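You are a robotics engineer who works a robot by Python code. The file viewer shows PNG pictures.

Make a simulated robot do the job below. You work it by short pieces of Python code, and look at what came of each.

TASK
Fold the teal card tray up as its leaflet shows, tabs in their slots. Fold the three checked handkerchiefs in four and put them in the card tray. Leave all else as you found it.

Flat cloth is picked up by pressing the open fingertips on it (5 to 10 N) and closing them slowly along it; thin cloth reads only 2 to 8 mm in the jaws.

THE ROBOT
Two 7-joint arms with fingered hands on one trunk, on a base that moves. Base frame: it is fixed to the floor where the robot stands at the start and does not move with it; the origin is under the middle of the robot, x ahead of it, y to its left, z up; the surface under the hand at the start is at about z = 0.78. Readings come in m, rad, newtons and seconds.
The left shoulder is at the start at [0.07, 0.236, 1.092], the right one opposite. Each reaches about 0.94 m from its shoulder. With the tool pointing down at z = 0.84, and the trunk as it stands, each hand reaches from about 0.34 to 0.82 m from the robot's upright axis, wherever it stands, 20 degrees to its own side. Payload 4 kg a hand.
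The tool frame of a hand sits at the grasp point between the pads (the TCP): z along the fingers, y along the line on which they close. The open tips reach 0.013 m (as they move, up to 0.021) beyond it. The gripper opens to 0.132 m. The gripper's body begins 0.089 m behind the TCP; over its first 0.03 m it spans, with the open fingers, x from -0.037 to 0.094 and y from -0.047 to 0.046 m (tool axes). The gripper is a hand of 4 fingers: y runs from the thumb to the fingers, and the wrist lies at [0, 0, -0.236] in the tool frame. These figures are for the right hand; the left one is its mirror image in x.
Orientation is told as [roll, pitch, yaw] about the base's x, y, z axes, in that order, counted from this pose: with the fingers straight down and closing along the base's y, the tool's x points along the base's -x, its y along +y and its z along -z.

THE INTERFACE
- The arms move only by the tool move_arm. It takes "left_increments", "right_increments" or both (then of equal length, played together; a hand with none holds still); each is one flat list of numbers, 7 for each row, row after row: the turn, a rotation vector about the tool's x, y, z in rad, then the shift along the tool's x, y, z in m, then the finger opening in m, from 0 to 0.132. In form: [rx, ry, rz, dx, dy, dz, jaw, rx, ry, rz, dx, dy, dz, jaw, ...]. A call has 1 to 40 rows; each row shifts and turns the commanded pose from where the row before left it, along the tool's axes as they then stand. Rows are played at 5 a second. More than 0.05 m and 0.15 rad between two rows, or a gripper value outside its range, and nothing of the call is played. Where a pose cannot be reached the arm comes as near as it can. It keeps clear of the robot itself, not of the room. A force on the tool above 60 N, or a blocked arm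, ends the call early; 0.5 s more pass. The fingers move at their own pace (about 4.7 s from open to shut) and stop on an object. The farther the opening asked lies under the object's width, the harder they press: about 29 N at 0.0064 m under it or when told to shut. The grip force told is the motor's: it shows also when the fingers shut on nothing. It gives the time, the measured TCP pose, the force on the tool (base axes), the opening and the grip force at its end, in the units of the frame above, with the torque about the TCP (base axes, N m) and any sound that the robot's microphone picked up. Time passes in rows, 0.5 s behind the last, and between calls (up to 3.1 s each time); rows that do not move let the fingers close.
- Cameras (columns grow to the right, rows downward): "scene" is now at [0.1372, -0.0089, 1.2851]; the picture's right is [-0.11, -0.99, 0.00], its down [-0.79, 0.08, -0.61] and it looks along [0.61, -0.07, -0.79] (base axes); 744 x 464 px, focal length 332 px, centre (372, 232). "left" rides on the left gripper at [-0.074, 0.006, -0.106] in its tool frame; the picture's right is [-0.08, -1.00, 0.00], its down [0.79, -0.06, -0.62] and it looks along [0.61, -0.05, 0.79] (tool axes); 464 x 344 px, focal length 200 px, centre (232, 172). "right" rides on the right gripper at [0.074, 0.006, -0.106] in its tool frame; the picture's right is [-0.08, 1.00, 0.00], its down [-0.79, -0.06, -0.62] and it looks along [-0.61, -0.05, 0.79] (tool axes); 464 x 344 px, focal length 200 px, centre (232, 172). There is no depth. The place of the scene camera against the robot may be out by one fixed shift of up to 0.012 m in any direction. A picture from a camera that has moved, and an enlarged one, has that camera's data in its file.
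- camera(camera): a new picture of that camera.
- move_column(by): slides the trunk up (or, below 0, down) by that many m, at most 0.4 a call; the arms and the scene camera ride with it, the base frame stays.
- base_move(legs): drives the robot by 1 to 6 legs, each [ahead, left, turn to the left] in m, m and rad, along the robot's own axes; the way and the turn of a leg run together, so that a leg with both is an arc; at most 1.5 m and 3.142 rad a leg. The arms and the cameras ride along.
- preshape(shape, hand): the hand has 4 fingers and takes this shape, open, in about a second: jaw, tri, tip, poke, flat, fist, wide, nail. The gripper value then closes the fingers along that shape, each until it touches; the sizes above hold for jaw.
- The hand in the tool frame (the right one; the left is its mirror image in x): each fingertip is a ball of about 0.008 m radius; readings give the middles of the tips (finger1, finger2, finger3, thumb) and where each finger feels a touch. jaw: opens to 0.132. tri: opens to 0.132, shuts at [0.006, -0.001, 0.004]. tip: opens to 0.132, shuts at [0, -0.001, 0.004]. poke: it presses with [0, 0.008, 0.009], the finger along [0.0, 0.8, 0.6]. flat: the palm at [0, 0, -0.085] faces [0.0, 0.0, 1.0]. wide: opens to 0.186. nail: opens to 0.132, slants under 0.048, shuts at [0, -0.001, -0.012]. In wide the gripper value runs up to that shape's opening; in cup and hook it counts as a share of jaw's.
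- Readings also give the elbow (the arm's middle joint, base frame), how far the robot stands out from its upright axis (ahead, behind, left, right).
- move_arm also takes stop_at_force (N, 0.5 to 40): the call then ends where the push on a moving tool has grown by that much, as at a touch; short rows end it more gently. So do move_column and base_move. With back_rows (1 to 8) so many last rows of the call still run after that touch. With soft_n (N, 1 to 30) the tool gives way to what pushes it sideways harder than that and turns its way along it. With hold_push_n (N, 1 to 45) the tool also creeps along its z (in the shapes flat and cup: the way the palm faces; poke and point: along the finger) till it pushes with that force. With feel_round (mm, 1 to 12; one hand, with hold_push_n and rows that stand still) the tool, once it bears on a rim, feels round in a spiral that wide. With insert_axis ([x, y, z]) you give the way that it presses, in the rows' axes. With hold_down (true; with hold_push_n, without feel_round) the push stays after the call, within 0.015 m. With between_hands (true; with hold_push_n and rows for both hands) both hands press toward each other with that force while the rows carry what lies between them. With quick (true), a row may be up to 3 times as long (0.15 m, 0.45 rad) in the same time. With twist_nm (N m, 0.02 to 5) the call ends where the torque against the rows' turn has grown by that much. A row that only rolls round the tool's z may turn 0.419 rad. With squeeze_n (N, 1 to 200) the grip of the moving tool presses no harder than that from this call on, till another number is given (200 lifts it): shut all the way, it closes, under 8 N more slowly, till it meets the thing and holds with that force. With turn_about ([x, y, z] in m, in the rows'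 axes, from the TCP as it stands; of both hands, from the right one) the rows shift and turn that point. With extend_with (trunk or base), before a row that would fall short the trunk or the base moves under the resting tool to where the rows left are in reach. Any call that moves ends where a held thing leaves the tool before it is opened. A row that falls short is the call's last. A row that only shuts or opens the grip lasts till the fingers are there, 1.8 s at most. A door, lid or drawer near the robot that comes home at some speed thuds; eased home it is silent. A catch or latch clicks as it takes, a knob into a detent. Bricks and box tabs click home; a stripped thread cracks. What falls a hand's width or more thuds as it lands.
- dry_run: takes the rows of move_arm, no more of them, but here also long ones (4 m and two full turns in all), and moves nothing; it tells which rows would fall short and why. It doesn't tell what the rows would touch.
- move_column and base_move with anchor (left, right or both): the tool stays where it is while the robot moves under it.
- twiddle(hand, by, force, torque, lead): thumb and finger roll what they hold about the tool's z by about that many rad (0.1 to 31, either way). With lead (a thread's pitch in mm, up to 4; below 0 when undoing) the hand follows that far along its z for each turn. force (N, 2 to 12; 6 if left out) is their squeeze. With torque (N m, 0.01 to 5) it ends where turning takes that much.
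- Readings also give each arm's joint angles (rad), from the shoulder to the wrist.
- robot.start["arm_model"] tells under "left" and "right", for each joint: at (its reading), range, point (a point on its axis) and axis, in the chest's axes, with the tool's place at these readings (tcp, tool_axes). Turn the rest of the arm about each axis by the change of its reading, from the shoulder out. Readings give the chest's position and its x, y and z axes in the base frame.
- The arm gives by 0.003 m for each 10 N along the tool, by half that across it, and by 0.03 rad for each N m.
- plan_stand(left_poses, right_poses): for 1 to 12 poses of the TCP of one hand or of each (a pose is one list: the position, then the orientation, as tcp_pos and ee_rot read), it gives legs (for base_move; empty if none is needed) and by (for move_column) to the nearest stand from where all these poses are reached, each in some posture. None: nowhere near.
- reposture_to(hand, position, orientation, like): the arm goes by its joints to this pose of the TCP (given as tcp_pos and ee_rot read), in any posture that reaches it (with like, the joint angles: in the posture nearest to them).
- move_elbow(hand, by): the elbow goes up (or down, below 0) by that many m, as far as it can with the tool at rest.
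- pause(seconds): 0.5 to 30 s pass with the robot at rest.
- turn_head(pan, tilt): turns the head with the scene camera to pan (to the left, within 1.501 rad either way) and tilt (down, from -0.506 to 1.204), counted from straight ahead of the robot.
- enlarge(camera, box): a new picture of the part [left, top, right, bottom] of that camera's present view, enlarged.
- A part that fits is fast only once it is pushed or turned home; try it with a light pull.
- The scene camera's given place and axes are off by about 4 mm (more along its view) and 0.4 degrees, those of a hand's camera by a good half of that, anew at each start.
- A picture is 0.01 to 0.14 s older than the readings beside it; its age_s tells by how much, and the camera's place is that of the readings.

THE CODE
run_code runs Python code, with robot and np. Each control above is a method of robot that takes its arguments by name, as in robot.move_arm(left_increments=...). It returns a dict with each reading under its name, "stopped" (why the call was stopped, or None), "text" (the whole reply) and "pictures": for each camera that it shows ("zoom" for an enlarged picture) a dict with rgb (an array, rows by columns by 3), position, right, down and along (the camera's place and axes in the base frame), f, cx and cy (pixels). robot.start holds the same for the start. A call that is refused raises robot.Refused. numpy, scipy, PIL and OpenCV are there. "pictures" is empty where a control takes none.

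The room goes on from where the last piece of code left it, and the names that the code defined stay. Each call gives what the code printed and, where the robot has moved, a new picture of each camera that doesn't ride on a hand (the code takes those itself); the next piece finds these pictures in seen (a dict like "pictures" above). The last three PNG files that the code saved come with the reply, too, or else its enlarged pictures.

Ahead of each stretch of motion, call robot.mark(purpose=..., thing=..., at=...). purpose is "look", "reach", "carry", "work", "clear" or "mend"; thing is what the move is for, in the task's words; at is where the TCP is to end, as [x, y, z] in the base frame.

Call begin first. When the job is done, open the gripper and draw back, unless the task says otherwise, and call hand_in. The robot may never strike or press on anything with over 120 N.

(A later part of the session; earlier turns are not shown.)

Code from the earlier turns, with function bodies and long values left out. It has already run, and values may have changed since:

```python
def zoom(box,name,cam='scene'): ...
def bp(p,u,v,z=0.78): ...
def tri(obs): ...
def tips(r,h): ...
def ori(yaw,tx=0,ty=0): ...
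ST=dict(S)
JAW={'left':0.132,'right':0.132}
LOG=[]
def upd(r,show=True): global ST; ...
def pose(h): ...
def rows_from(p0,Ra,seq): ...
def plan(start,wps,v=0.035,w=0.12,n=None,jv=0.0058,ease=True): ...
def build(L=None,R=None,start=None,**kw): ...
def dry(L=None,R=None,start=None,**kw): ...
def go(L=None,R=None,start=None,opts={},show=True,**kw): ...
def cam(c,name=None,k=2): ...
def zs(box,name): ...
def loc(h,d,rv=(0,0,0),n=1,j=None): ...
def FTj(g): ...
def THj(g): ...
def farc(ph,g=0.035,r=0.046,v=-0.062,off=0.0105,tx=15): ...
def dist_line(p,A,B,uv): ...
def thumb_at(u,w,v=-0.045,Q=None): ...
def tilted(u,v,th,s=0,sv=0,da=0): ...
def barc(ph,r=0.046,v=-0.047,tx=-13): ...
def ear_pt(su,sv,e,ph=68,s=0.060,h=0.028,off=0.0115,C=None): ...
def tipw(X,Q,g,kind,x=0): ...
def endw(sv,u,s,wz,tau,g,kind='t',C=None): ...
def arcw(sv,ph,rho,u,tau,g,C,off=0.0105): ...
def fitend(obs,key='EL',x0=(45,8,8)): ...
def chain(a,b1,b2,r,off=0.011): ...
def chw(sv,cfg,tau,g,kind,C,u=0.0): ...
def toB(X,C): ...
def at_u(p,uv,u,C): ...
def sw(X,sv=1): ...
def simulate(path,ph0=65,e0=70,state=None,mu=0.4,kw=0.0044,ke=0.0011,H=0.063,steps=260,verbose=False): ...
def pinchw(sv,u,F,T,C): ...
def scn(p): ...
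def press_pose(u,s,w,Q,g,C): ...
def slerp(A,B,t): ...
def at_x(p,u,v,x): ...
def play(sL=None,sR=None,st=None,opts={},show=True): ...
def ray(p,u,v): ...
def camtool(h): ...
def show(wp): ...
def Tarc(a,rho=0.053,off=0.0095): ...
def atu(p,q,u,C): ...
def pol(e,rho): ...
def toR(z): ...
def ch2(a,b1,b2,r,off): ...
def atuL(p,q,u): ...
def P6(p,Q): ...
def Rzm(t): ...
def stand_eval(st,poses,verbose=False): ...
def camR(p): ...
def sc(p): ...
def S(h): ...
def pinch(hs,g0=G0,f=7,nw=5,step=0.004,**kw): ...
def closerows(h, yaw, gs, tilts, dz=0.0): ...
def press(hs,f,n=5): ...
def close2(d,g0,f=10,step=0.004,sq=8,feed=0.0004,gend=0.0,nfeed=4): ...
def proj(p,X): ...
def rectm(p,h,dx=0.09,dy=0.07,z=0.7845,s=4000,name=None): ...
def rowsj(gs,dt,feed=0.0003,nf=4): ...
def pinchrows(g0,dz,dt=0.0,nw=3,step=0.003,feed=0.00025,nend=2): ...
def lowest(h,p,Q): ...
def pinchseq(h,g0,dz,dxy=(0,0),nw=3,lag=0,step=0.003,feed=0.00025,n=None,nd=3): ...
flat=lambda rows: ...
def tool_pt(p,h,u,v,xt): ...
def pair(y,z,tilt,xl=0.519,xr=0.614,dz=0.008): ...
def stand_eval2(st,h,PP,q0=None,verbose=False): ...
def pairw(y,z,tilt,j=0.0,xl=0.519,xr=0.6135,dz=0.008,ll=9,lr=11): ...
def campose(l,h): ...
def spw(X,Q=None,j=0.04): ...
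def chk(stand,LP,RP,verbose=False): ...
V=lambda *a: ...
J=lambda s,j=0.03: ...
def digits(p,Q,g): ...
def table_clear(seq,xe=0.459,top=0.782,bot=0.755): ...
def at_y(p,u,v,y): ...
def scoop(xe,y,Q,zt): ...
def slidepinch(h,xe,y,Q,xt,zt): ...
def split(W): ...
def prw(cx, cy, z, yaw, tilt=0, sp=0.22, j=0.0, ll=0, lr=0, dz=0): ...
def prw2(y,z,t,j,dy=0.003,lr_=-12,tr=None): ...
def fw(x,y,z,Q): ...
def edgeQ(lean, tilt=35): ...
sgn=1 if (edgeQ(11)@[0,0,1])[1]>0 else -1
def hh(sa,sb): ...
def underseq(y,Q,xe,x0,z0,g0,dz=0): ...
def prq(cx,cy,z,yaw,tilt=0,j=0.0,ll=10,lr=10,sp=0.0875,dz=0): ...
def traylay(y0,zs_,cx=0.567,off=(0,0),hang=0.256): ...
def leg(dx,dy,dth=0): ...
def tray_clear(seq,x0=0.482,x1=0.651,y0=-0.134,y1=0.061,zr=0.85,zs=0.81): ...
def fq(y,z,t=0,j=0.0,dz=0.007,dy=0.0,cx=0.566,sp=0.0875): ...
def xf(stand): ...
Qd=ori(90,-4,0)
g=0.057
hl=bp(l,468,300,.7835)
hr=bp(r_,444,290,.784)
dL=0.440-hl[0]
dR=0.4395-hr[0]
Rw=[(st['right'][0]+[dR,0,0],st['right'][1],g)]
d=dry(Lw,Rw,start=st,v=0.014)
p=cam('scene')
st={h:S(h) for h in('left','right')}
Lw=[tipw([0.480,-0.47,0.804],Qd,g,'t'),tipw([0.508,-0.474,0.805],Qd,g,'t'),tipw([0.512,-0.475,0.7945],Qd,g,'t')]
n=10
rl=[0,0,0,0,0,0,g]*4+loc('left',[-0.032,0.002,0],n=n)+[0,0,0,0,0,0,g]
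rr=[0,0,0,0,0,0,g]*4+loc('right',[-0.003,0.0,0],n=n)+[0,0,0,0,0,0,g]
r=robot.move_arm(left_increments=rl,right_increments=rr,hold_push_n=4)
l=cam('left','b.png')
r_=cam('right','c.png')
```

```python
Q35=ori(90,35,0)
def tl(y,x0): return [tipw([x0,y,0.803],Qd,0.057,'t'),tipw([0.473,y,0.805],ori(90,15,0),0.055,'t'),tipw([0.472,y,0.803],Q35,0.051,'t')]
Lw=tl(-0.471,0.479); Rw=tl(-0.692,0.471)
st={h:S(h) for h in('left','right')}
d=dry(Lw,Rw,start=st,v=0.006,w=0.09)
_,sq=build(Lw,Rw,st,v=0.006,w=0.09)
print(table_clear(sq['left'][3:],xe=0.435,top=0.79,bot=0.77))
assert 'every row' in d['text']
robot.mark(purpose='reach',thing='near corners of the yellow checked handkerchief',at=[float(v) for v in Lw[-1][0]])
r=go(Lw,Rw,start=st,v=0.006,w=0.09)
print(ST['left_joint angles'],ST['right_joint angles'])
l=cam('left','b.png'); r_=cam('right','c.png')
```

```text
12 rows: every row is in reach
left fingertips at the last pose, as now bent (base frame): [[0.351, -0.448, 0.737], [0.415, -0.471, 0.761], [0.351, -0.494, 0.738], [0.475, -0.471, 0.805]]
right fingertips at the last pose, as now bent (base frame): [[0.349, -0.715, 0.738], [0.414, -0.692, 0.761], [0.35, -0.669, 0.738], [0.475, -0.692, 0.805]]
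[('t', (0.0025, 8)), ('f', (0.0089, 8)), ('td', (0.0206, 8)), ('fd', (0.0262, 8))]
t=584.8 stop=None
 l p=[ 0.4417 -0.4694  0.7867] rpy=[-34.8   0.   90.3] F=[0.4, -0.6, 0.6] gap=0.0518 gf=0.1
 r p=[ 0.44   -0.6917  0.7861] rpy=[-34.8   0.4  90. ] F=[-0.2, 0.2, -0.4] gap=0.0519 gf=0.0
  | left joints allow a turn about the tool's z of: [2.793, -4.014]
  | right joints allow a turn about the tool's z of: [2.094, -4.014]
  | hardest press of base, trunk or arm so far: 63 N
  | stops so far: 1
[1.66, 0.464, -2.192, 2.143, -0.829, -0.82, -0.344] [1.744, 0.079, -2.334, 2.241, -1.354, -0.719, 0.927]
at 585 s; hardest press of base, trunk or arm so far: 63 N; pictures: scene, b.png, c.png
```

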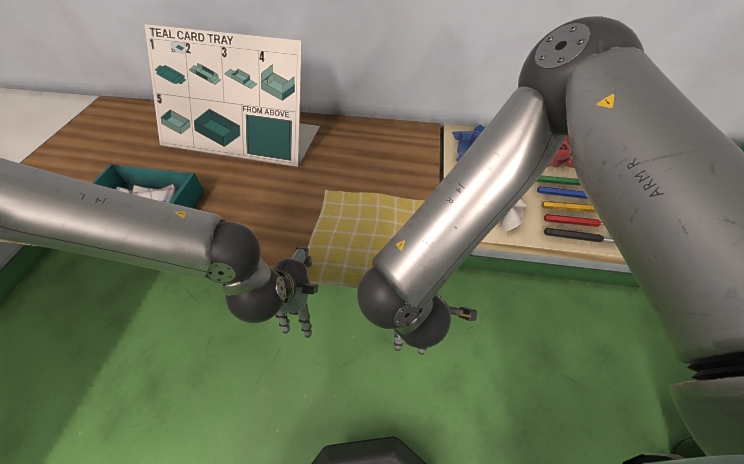

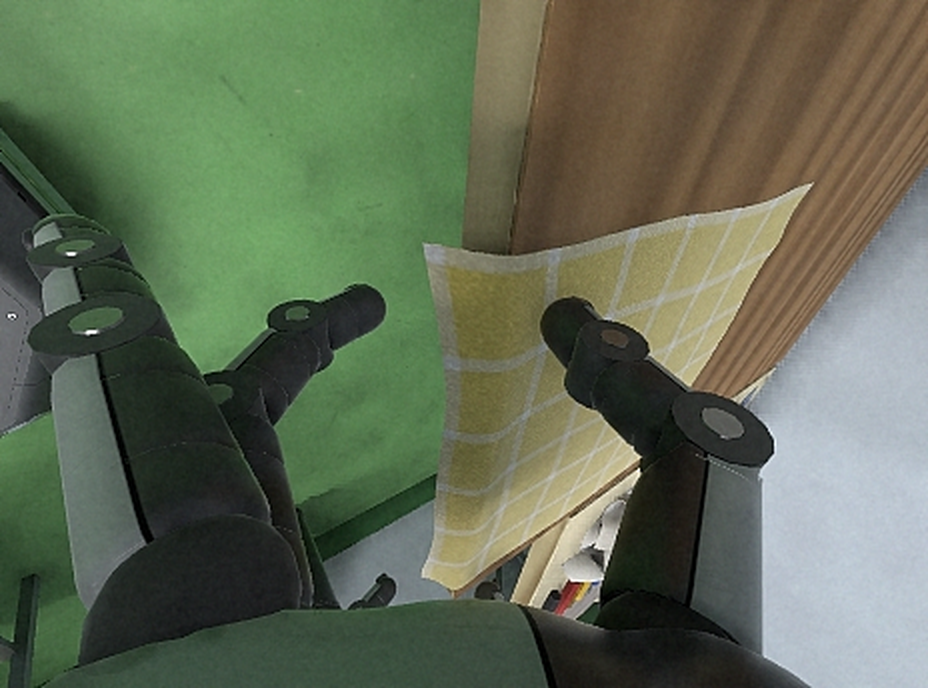

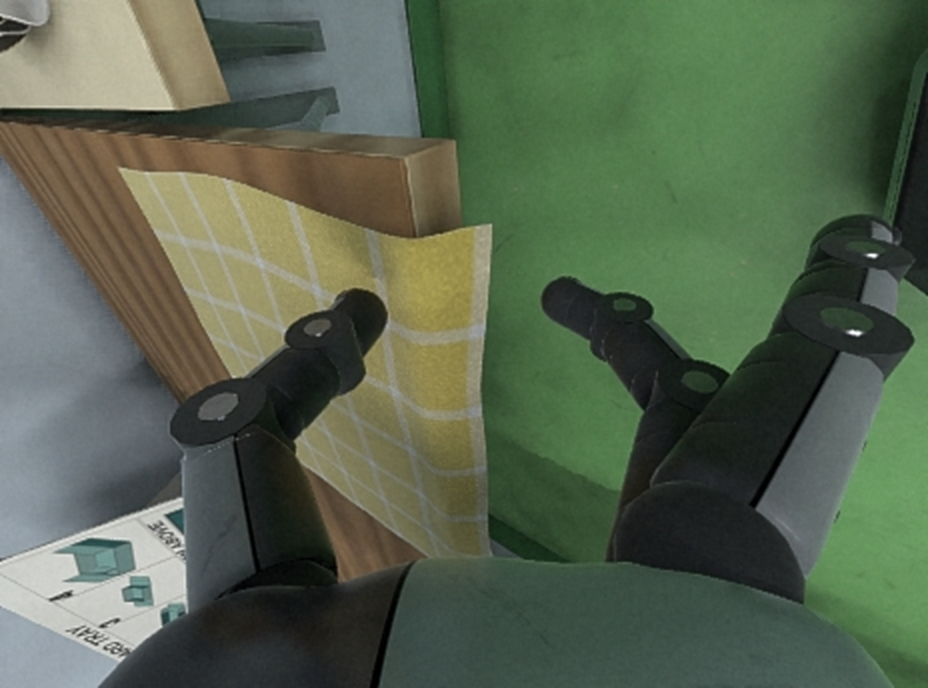

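```python
print('R corner',tri([(l,421,576),(r_,492,224)]))
for y in(-0.447,-0.45,-0.453): print('L corner',at_y(l,423,243,y))
for y in(-0.489,-0.493,-0.497): print('L stripe1',at_y(l,444,361,y))
for y in(-0.664,-0.668,-0.672): print('R stripe1',at_y(r_,484,329,y))
print('stripe2/3',tri([(l,443,436),(r_,489,520)]),tri([(l,437,486),(r_,486,470)]),tri([(l,436,522),(r_,482,412)]),tri([(l,433,549),(r_,484,329)]))
print('L edge top',bp(l,550,10,.7815),bp(l,510,245,.7815),'bot',bp(l,480,10,.7585),bp(l,463,240,.7585))
print('R edge top',bp(r_,406,160,.7825),bp(r_,412,232,.7825),'bot',bp(r_,456,142,.7595),bp(r_,462,222,.7595))
print('side L',bp(l,551,251,.7835),bp(l,632,226,.7835),'far',bp(l,812,183,.7835),' side R',bp(r_,372,230,.784),'far',bp(r_,119,168,.784))
for h in('left','right'): print(np.round(tips(ST,h)[[1,3]],4))
```

```text
R corner (array([ 0.4443, -0.7145,  0.7615]), [np.float64(0.00013164864469324787), np.float64(0.00013164864469304588)])
L corner [ 0.4328 -0.447   0.7753]
L corner [ 0.4362 -0.45    0.7695]
L corner [ 0.4397 -0.453   0.7637]
L stripe1 [ 0.438  -0.489   0.7824]
L stripe1 [ 0.4407 -0.493   0.7785]
L stripe1 [ 0.4434 -0.497   0.7747]
R stripe1 [ 0.4542 -0.664   0.755 ]
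R stripe1 [ 0.451  -0.668   0.7596]
R stripe1 [ 0.4479 -0.672   0.7642]
stripe2/3 (array([ 0.4456, -0.5434,  0.7738]), [np.float64(0.00045876267406509013), np.float64(0.00045876267406510336)]) (array([ 0.4465, -0.5877,  0.7712]), [np.float64(1.7139584853831665e-05), np.float64(1.713958485405957e-05)]) (array([ 0.4482, -0.6287,  0.7696]), [np.float64(0.0004014859036490909), np.float64(0.00040148590364900207)]) (array([ 0.4492, -0.672 ,  0.765 ]), [np.float64(0.0015746334974416675), np.float64(0.001574633497441777)])
L edge top [ 0.4623 -0.3921  0.7815] [ 0.4615 -0.4505  0.7815] bot [ 0.459  -0.3928  0.7585] [ 0.4597 -0.4577  0.7585]
R edge top [ 0.4586 -0.7383  0.7825] [ 0.4608 -0.7169  0.7825] bot [ 0.4579 -0.7383  0.7595] [ 0.458  -0.7123  0.7595]
side L [ 0.4795 -0.4553  0.7835] [ 0.5247 -0.4535  0.7835] far [ 0.7123 -0.4553  0.7835]  side R [ 0.4777 -0.7152  0.784 ] far [ 0.6894 -0.7175  0.784 ]
[[ 0.4168 -0.4689  0.7631]
 [ 0.4723 -0.4684  0.804 ]]
[[ 0.4156 -0.6915  0.7617]
 [ 0.4717 -0.6913  0.8032]]
at 585 s; hardest press of base, trunk or arm so far: 63 N; pictures: none, as the robot has not moved
```

```python
Q=S('right')[1]; ax=[float(v) for v in Q.T@np.array([0,0,-1.0])]
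rows=loc('right',[-0.001,0,-0.008],n=2)+loc('right',[0,0,0],n=4)+loc('right',[0.005,0,0],n=3)+loc('right',[0,0,0],n=1)
r=robot.move_arm(right_increments=rows,hold_push_n=3,insert_axis=ax); upd(r)
print(np.round(tips(ST,'right')[[1,3]],4))
l=cam('left','b.png'); r_=cam('right','c.png')
```

```text
t=587.2 stop=None
 l p=[ 0.4415 -0.4697  0.7858] rpy=[-34.8   0.   90.2] F=[0.4, -0.5, 0.6] gap=0.0518 gf=0.0
 r p=[ 0.444  -0.6909  0.7728] rpy=[-35.1   0.4  90. ] F=[-1.3, 0.1, 3.2] gap=0.0519 gf=0.1
  | right_touch: [-, -, -, [-0.0003, -0.0291, 0.0109]]
  | right joints allow a turn about the tool's z of: [2.094, -3.84]
  | hardest press of base, trunk or arm so far: 63 N
  | stops so far: 1
[[ 0.4197 -0.6907  0.7483]
 [ 0.4748 -0.6905  0.7907]]
at 587 s; hardest press of base, trunk or arm so far: 63 N; pictures: scene, b.png, c.png
```

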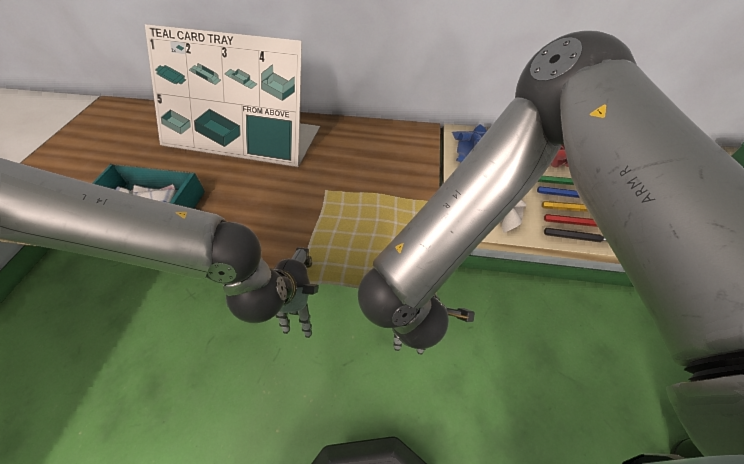

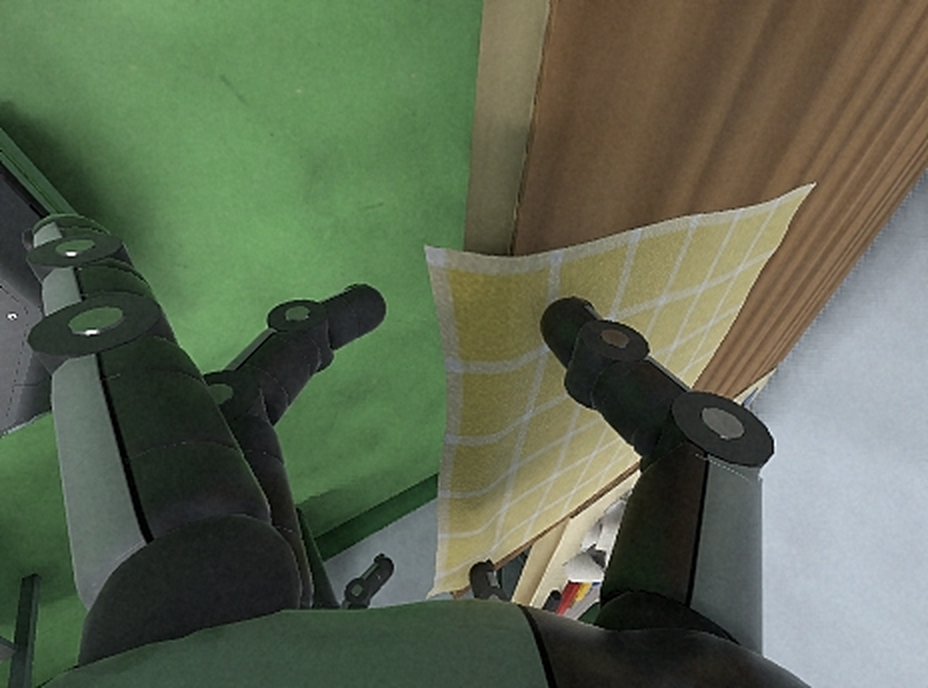

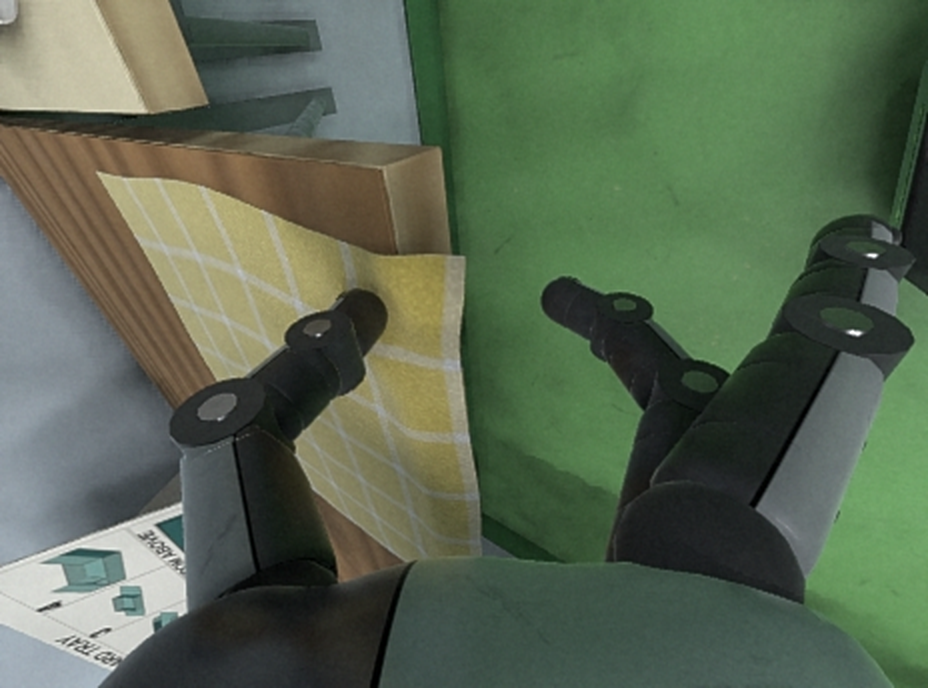

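```python
z1=zoom([195,255,265,310],'a.png','left')
print('R corner',tri([(l,425,599),(r_,465,256)]),[at_y(r_,465,256,y) for y in(-0.7145,)])
print('R stripe1',tri([(l,439,560),(r_,461,370)]),at_y(r_,461,370,-0.672),'stripe2',tri([(l,439,528),(r_,470,440)]))
print('R edge top',bp(r_,384,170,.7825),bp(r_,394,250,.7825),'bot',bp(r_,441,148,.7595),bp(r_,450,250,.7595))
print('L',at_y(l,424,245,-0.4505),at_y(l,446,365,-0.4965),'stripe2',tri([(l,445,440),(r_,481,548)]))
```

```text
R corner (array([ 0.4395, -0.7158,  0.7752]), [np.float64(0.0005118233296818912), np.float64(0.0005118233296818756)]) [array([ 0.4416, -0.7145,  0.7732])]
R stripe1 (array([ 0.4482, -0.6686,  0.7737]), [np.float64(0.0008325867983856488), np.float64(0.0008325867983856423)]) [ 0.445  -0.672   0.7762] stripe2 (array([ 0.4475, -0.6286,  0.7727]), [np.float64(0.0002920818901400282), np.float64(0.00029208189014019677)])
R edge top [ 0.458  -0.7386  0.7825] [ 0.4601 -0.7165  0.7825] bot [ 0.4575 -0.7388  0.7595] [ 0.458  -0.7072  0.7595]
L [ 0.4359 -0.4505  0.7689] [ 0.4421 -0.4965  0.7764] stripe2 (array([ 0.4445, -0.5423,  0.7761]), [np.float64(7.453544586465793e-05), np.float64(7.453544586475254e-05)])
at 587 s; hardest press of base, trunk or arm so far: 63 N; pictures: a.png
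```

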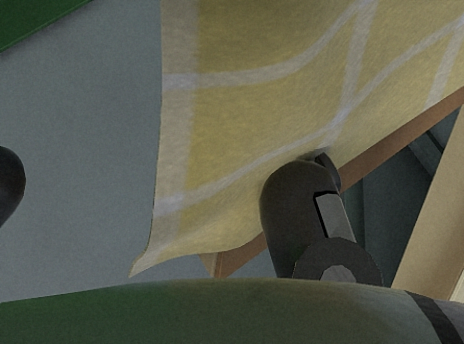

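```python
st={h:S(h) for h in('left','right')}
for t in (42,45,48):
  for ln in (0,8):
    Q=edgeQ(ln*sgn,t)
    print(t,ln); d=robot.dry_run(right_increments=rows_from(*st['right'][:2],plan(st['right'],[tipw([0.474,-0.691,0.791],Q,0.05,'t'),tipw([0.474,-0.691,0.791],Q,0.022,'t')],v=0.006,w=0.05))); print(d['text'].split('\n')[0])
am=robot.start['arm_model']['right']; print([ (j['range']) for j in am['joints']] if 'joints' in am else am.keys())
```

```text
42 0
every row is in reach
42 8
every row is in reach
45 0
every row is in reach
45 8
every row is in reach
48 0
every row is in reach
48 8
every row is in reach
dict_keys(['at', 'range', 'point', 'axis', 'slides', 'tcp', 'tool_axes'])
at 587 s; hardest press of base, trunk or arm so far: 63 N; pictures: scene
```

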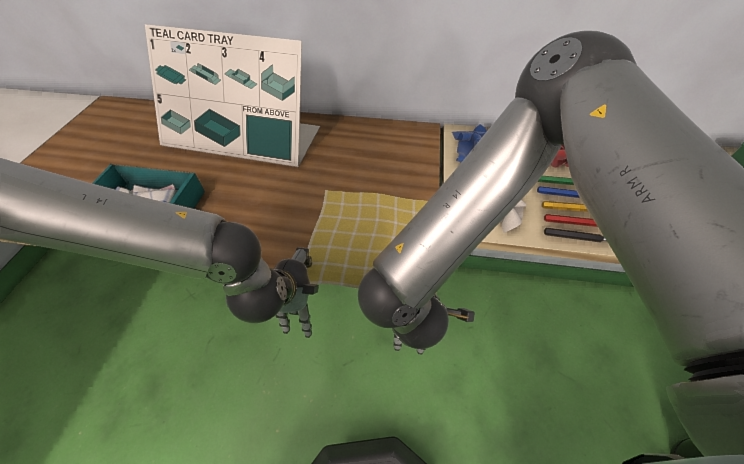

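```python
for e in LOG[-400:]:
    t=e if isinstance(e,str) else e.get('text','')
    if 'leant' in t: print('\n'.join(ln for ln in t.split('\n') if ln.startswith(('time','right_tcp','right_ee','right_joint a','right_elbow','robot x','stopped','chest p','left_tcp','left_elbow')))); print()
print(np.round(am['range'],2)); print(ST['right_joint angles'],ST['right_elbow'],ST['robot x, y, heading'])
```

```text
time: 482.7
left_tcp_pos: [0.4305, -0.4869, 0.7686]
left_elbow: [0.3721, -0.2598, 1.174]
right_tcp_pos: [0.426, -0.7082, 0.7596]
right_ee_rot: [-0.633, 0.003, 1.559]
right_joint angles: [1.644, -0.391, -2.557, 2.377, -1.491, -0.714, 1.653]
right_elbow: [0.4489, -0.6438, 1.1922]
robot x, y, heading: [0.0547, -0.6568, 0.265]
chest position: [0.0566, -0.6588, 1.1948]
stopped in row 11 (right hand): the arm was blocked (forearm on the robot's body); the commanded pose is now the measured one

time: 484.7
left_tcp_pos: [0.4305, -0.487, 0.7682]
left_elbow: [0.2798, -0.2431, 1.1991]
right_tcp_pos: [0.4241, -0.7083, 0.7589]
right_ee_rot: [-0.628, 0.004, 1.564]
right_joint angles: [1.763, -0.148, -2.536, 2.244, -1.227, -0.747, 1.133]
right_elbow: [0.4209, -0.734, 1.2349]
robot x, y, heading: [-0.0178, -0.6773, 0.266]
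chest position: [-0.0156, -0.6785, 1.1956]

[[-1.15  2.97]
 [-0.4   2.57]
 [-2.57  2.57]
 [ 0.03  2.51]
 [-1.47  1.47]
 [-2.01  2.01]
 [-3.    3.  ]]
[1.71, 0.082, -2.353, 2.201, -1.332, -0.749, 0.892] [0.4439, -0.8009, 1.2219] [-0.0239, -0.6726, 0.259]
at 587 s; hardest press of base, trunk or arm so far: 63 N; pictures: none, as the robot has not moved
```

```python
Q44=edgeQ(8*sgn,44)
st={h:S(h) for h in('left','right')}
zt_=float((st['right'][0]+st['right'][1]@np.array(THj(JAW['right'])))[2]); print(st['right'][0],zt_)
Rw=[tipw([0.473,-0.691,zt_],Q44,0.040,'t'),tipw([0.472,-0.691,zt_],Q44,0.020,'t')]
sq=plan(st['right'],Rw,v=0.006,w=0.05,jv=0.004,ease=False)
d=robot.dry_run(right_increments=rows_from(*st['right'][:2],sq)); print(len(sq),d['text'].split('\n')[0],table_clear(sq,xe=0.459)); print([round(s[2],4) for s in sq])
assert 'every row' in d['text']
ax=[float(v) for v in edgeQ(4*sgn,41).T@np.array([0,0,-1.0])]
r=play(None,sq,st,opts=dict(hold_push_n=3,insert_axis=ax))
print(np.round(tips(ST,'right')[[1,3]],4),ST['right_joint angles'])
l=cam('left','b.png'); r_=cam('right','c.png')
```

```text
[ 0.4448 -0.6909  0.7715] 0.7879283946777171
10 every row is in reach [('t', (-0.0056, 6)), ('f', (0.0024, 9)), ('td', (0.0125, 5)), ('fd', (0.0226, 9))]
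[np.float64(0.0486), np.float64(0.0462), np.float64(0.0439), np.float64(0.0415), np.float64(0.0386), np.float64(0.0349), np.float64(0.0311), np.float64(0.0274), np.float64(0.0237), np.float64(0.02)]
t=589.7 stop=None
 l p=[ 0.4416 -0.4698  0.786 ] rpy=[-34.8   0.   90.2] F=[0.5, -0.4, 0.7] gap=0.0518 gf=0.0
 r p=[ 0.4553 -0.6919  0.7778] rpy=[-44.   -5.7  95.8] F=[0.1, -0.1, 0.5] gap=0.0224 gf=0.0
  | right joints allow a turn about the tool's z of: [1.92, -4.014]
  | hardest press of base, trunk or arm so far: 63 N
  | stops so far: 1
[[ 0.4457 -0.6916  0.7617]
 [ 0.4748 -0.6913  0.7914]] [1.67, 0.038, -2.471, 2.244, -1.412, -1.045, 1.077]
at 590 s; hardest press of base, trunk or arm so far: 63 N; pictures: scene, b.png, c.png
```

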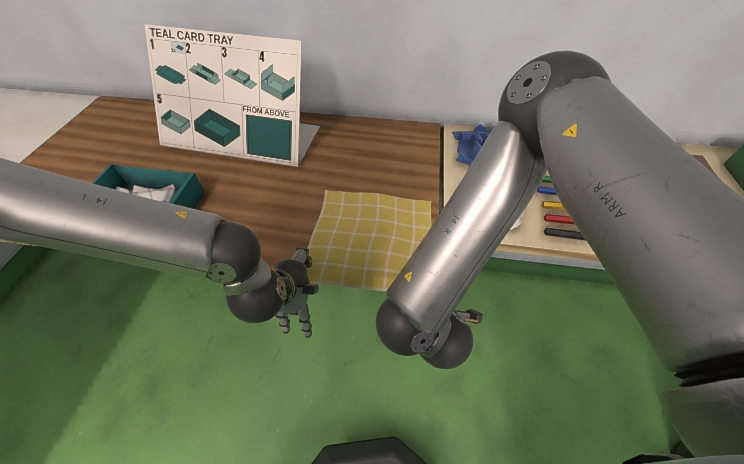

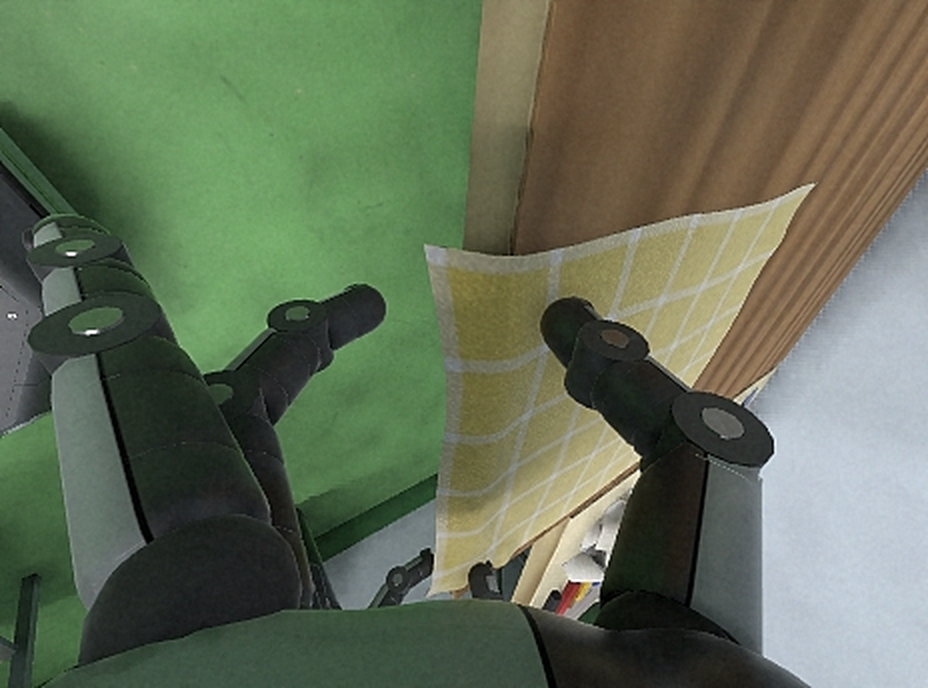

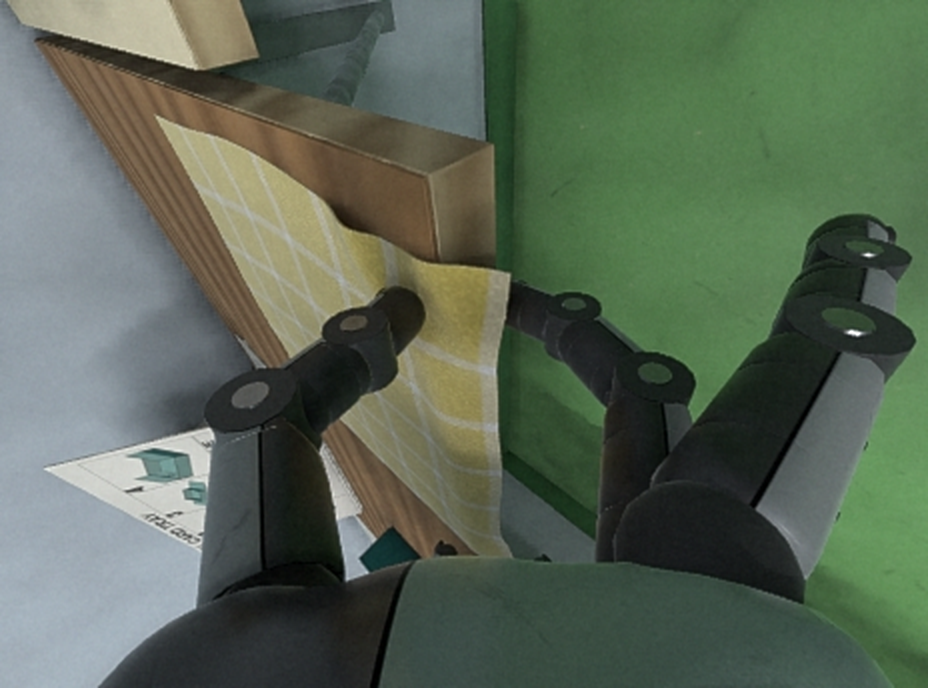

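```python
stR=(*pose('right'),JAW['right']); st={'left':S('left'),'right':stR}; print(S('right')[0],stR[0])
sL=underseq(-0.469,Q35,0.4612,0.4168,0.7631,0.051,dz=-0.001)
PR=[(0.4457,0.7617,0.020)]*9+[(0.448,0.767,0.020),(0.448,0.771,0.020),(0.448,0.774,0.016),(0.448,0.777,0.012),(0.448,0.780,0.0075),(0.448,0.783,0.003),(0.448,0.785,0.0)]
sR=[stR]*9+[tipw([x,-0.6916,z],Q44,g_,'f') for x,z,g_ in PR[9:]]
print(len(sL),len(sR),table_clear(sL,xe=0.461),table_clear(sR[9:],xe=0.459))
sR=sR+[sR[-1]]*(len(sL)-len(sR))
d=robot.dry_run(left_increments=rows_from(*st['left'][:2],sL),right_increments=rows_from(*st['right'][:2],sR)); print(d['text'].split('\n')[0])
assert 'every row' in d['text']
robot.mark(purpose='reach',thing='near corners of the yellow checked handkerchief',at=[float(v) for v in sL[-1][0]])
r=play(sL,sR,st,opts=dict(squeeze_n=8))
for h in('left','right'): print(np.round(tips(ST,h)[[1,3]],4))
z1=zoom([185,100,285,230],'a.png','left'); z2=zoom([185,100,285,230],'b.png','right')
```

```text
[ 0.4553 -0.6919  0.7778] [ 0.4553 -0.6919  0.7778]
21 16 [('f', (0.0021, 13)), ('t', (0.0065, 1)), ('fd', (0.0208, 6)), ('td', (0.0244, 1))] [('f', (0.0005, 0)), ('t', (0.0009, 0)), ('td', (0.0203, 0)), ('fd', (0.0207, 0))]
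every row is in reach
t=595.2 stop=None
 l p=[ 0.4523 -0.4707  0.7988] rpy=[-35.2   0.   90.2] F=[0.5, -0.3, 0.5] gap=0.0000 gf=8.2
 r p=[ 0.4512 -0.6923  0.794 ] rpy=[-44.6  -5.7  95.5] F=[-0.5, 0.2, -0.6] gap=0.0000 gf=8.3
  | left joints allow a turn about the tool's z of: [2.793, -3.665]
  | right joints allow a turn about the tool's z of: [1.745, -4.189]
  | hardest press of base, trunk or arm so far: 63 N
  | stops so far: 1
[[ 0.4512 -0.4709  0.7896]
 [ 0.4626 -0.4708  0.7997]]
[[ 0.4501 -0.6911  0.7837]
 [ 0.4595 -0.6908  0.7954]]
at 595 s; hardest press of base, trunk or arm so far: 63 N; pictures: scene, a.png, b.png
```

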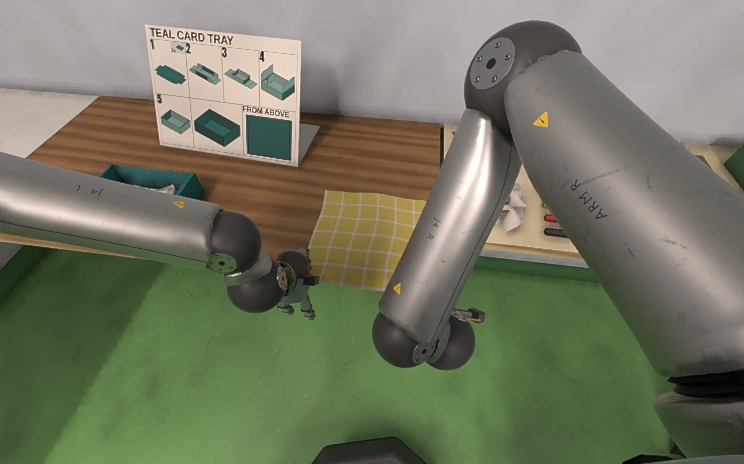

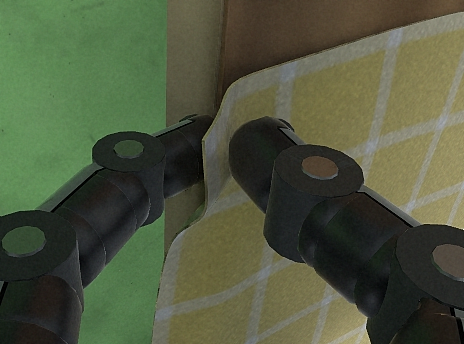

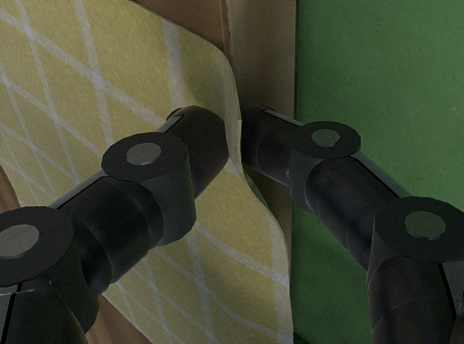

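```python
sp=0.2215; lr=-9
st={h:S(h) for h in('left','right')}
a,b=prw(0.456,-0.5815,0.835,90,28,sp=sp); b=(b[0],edgeQ(6*sgn,33),0.0)
W=[(a,b),prw(0.485,-0.5815,0.93,90,13,sp=sp,lr=2),prw(0.53,-0.583,1.04,92,3,sp=sp),prw(0.555,-0.585,1.068,115,0,lr=lr/3,sp=sp),prw(0.567,-0.585,1.072,150,0,lr=lr*.7,sp=sp),prw(0.568,-0.582,1.068,180,0,lr=lr,sp=sp)]
Lw,Rw=split(W)
d=dry(Lw,Rw,start=st,v=0.022,w=0.1)
_,sq=build(Lw,Rw,st,v=0.022,w=0.1)
print([round(float(np.linalg.norm(a[0]-b[0])),3) for a,b in zip(sq['left'],sq['right'])])
print(table_clear(sq['left'][:8]),table_clear(sq['right'][:8]))
W2=W+[prw(0.568,-0.60,1.025,180,0,lr=lr),prw(0.568,-0.72,0.90,180,0,lr=lr),prw(0.568,-0.63,0.84,180,-12,lr=lr),prw(0.568,-0.60,0.805,180,-12,lr=-12),prw(0.568,-0.565,0.81,180,-4,lr=-12)]
_=dry(*split(W2),start=st,v=0.022,w=0.1)
```

```text
30 rows: every row is in reach
left fingertips at the last pose, as now bent (base frame): [[0.434, -0.661, 1.065], [0.457, -0.587, 1.061], [0.48, -0.665, 1.067], [0.457, -0.571, 1.063]]
right fingertips at the last pose, as now bent (base frame): [[0.701, -0.667, 1.069], [0.679, -0.591, 1.06], [0.656, -0.669, 1.063], [0.679, -0.576, 1.062]]
[0.222, 0.222, 0.222, 0.222, 0.222, 0.222, 0.222, 0.222, 0.222, 0.222, 0.222, 0.222, 0.221, 0.221, 0.219, 0.219, 0.221, 0.221, 0.222, 0.222, 0.222, 0.222, 0.222, 0.221, 0.22, 0.22, 0.22, 0.22, 0.221, 0.222]
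[('f', (0.008, 0)), ('t', (0.0153, 0)), ('fd', (0.0258, 0)), ('td', (0.0364, 0))] [('f', (0.0033, 0)), ('t', (0.0113, 0)), ('fd', (0.0219, 0)), ('td', (0.0324, 0))]
49 rows: every row is in reach
left fingertips at the last pose, as now bent (base frame): [[0.434, -0.644, 0.812], [0.458, -0.571, 0.803], [0.48, -0.648, 0.814], [0.458, -0.555, 0.804]]
right fingertips at the last pose, as now bent (base frame): [[0.7, -0.649, 0.818], [0.679, -0.574, 0.803], [0.655, -0.651, 0.81], [0.679, -0.559, 0.804]]
at 595 s; hardest press of base, trunk or arm so far: 63 N; pictures: scene
```

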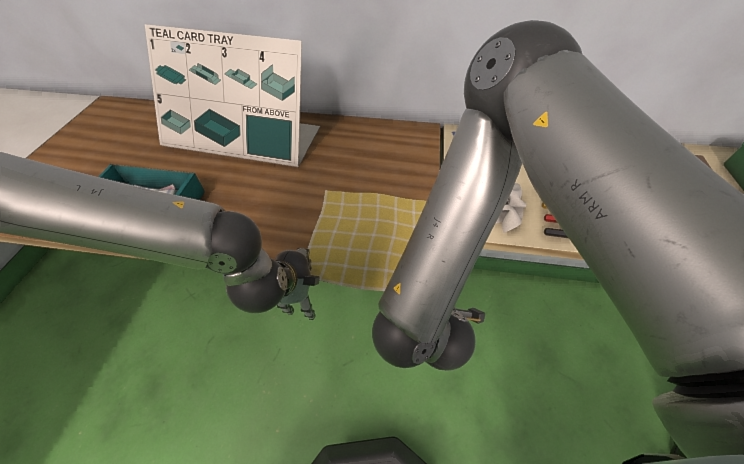

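```python
robot.mark(purpose='carry',thing='yellow checked handkerchief',at=[float(v) for v in Lw[-1][0]])
r=go(Lw,Rw,start=st,v=0.022,w=0.1)
p=cam('scene','a.png'); l=cam('left','b.png'); r_=cam('right','c.png')
```

```text
t=602.4 stop=None
 l p=[ 0.4563 -0.5808  1.0676] rpy=[  0.3  -0.2 179.7] F=[0.4, -0.2, 0.4] gap=0.0000 gf=8.0
 r p=[ 0.6785 -0.582   1.0676] rpy=[  -0.3    8.7 -180. ] F=[-0.5, 0.2, -0.8] gap=0.0000 gf=7.8
  | left joints allow a turn about the tool's z of: [4.712, -1.745]
  | right joints allow a turn about the tool's z of: [5.061, -1.222]
  | hardest press of base, trunk or arm so far: 63 N
  | stops so far: 1
at 603 s; hardest press of base, trunk or arm so far: 63 N; pictures: scene, a.png, b.png, c.png
```

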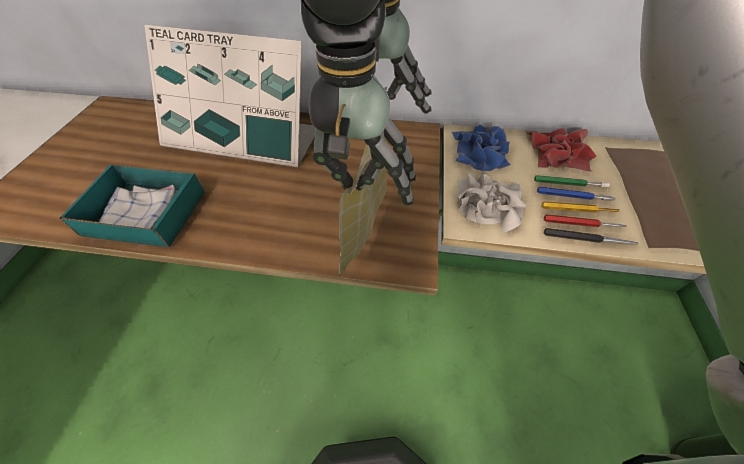

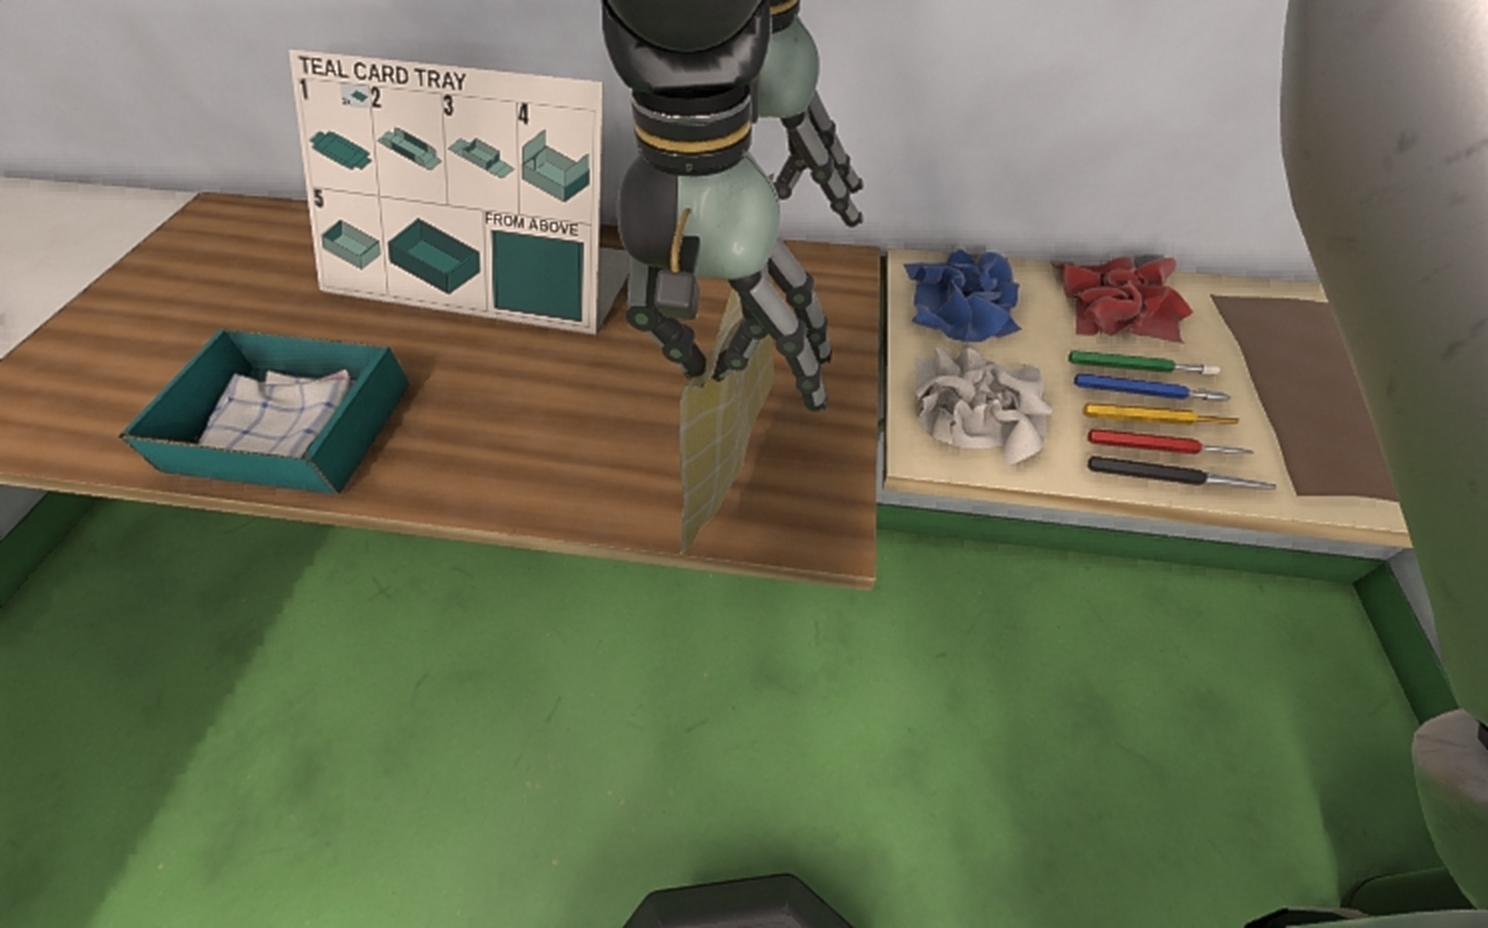

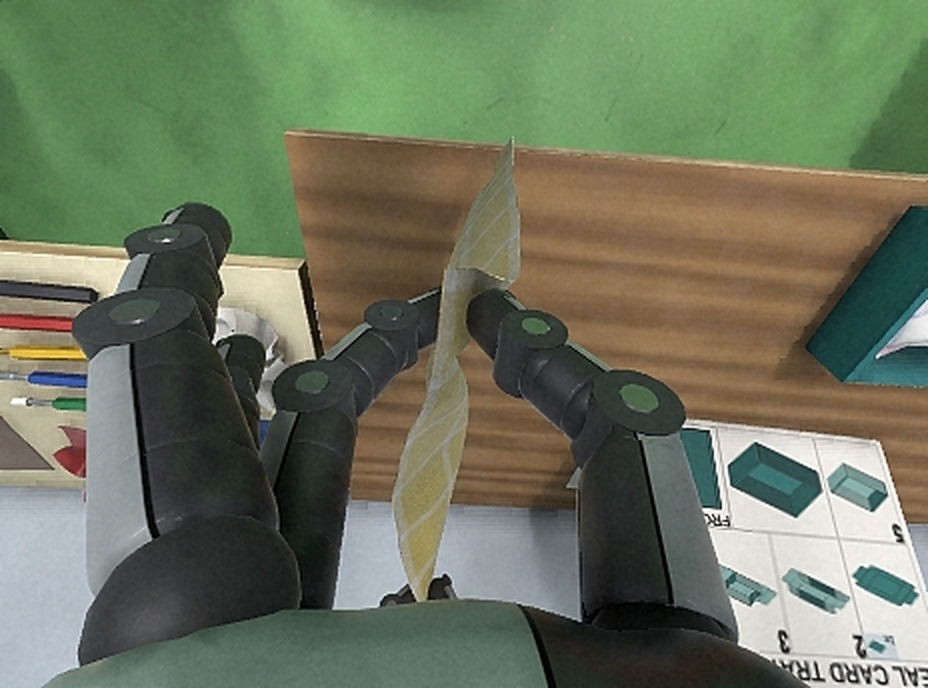

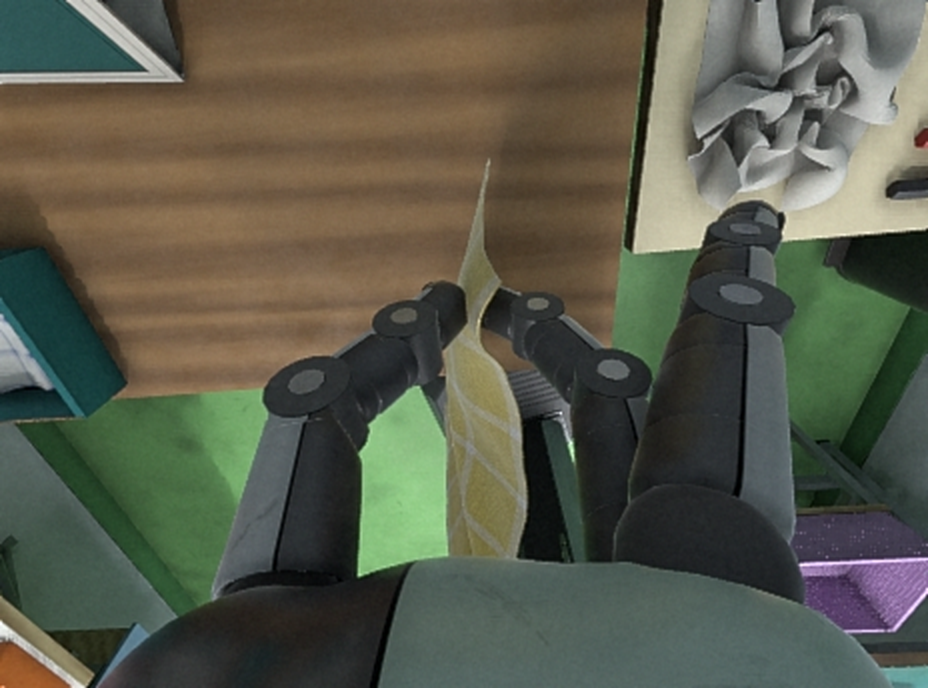

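```python
print(tri([(p,684,556),(l,513,137)]),[bp(r_,489,158,z) for z in(0.81,0.82)])
p=cam('scene'); l=cam('left','b.png'); r_=cam('right','c.png'); z3=zs([320,130,420,290],'a.png')
```

```text
(array([ 0.4508, -0.5433,  0.7981]), [np.float64(0.0011843294998114425), np.float64(0.0011843294998113362)]) [array([ 0.7048, -0.6009,  0.81  ]), array([ 0.7056, -0.6006,  0.82  ])]
at 603 s; hardest press of base, trunk or arm so far: 63 N; pictures: b.png, c.png, a.png
```

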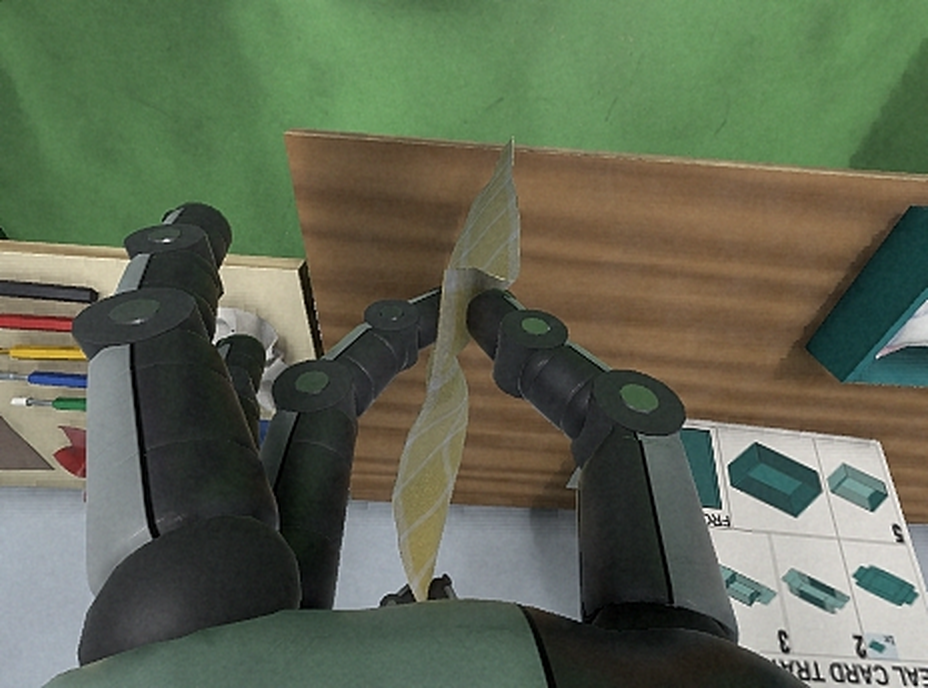

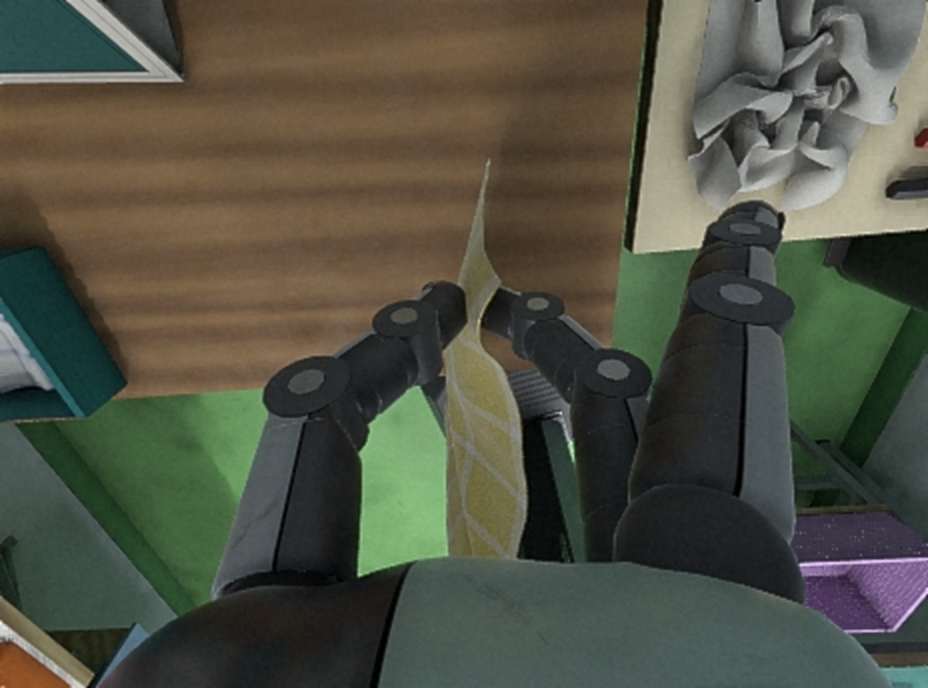

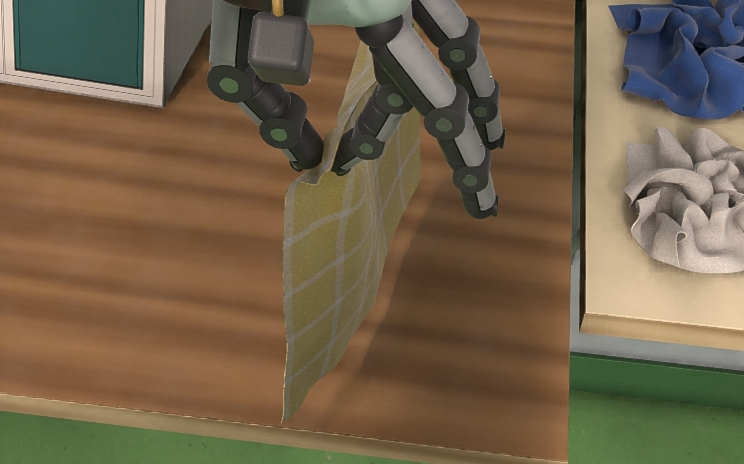

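```python
sp=0.227; cx=0.5675
W=[prw(cx,-0.58,1.064,180,0,lr=lr,sp=sp)]
Lw,Rw=split(W); st={h:S(h) for h in('left','right')}
d=dry(Lw,Rw,start=st,v=0.002)
assert 'every row' in d['text']
robot.mark(purpose='work',thing='yellow checked handkerchief: first fold',at=[0.454,-0.60,0.81])
r=go(Lw,Rw,start=st,v=0.002)
p=cam('scene'); l=cam('left','b.png'); r_=cam('right','c.png'); z3=zs([320,130,420,290],'a.png')
```

```text
5 rows: every row is in reach
left fingertips at the last pose, as now bent (base frame): [[0.432, -0.658, 1.06], [0.455, -0.586, 1.057], [0.478, -0.657, 1.06], [0.454, -0.57, 1.059]]
right fingertips at the last pose, as now bent (base frame): [[0.704, -0.665, 1.066], [0.682, -0.588, 1.057], [0.658, -0.667, 1.061], [0.682, -0.574, 1.059]]
t=603.9 stop=None
 l p=[ 0.4549 -0.5806  1.0646] rpy=[  -0.2    0.2 -179.8] F=[0.3, -0.4, 0.7] gap=0.0000 gf=8.7
 r p=[ 0.6813 -0.5809  1.0647] rpy=[   0.2    9.2 -180. ] F=[-0.3, 0.4, -0.9] gap=0.0000 gf=8.1
  | left joints allow a turn about the tool's z of: [4.712, -1.745]
  | right joints allow a turn about the tool's z of: [5.061, -1.222]
  | hardest press of base, trunk or arm so far: 63 N
  | stops so far: 1
at 604 s; hardest press of base, trunk or arm so far: 63 N; pictures: scene, b.png, c.png, a.png
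```

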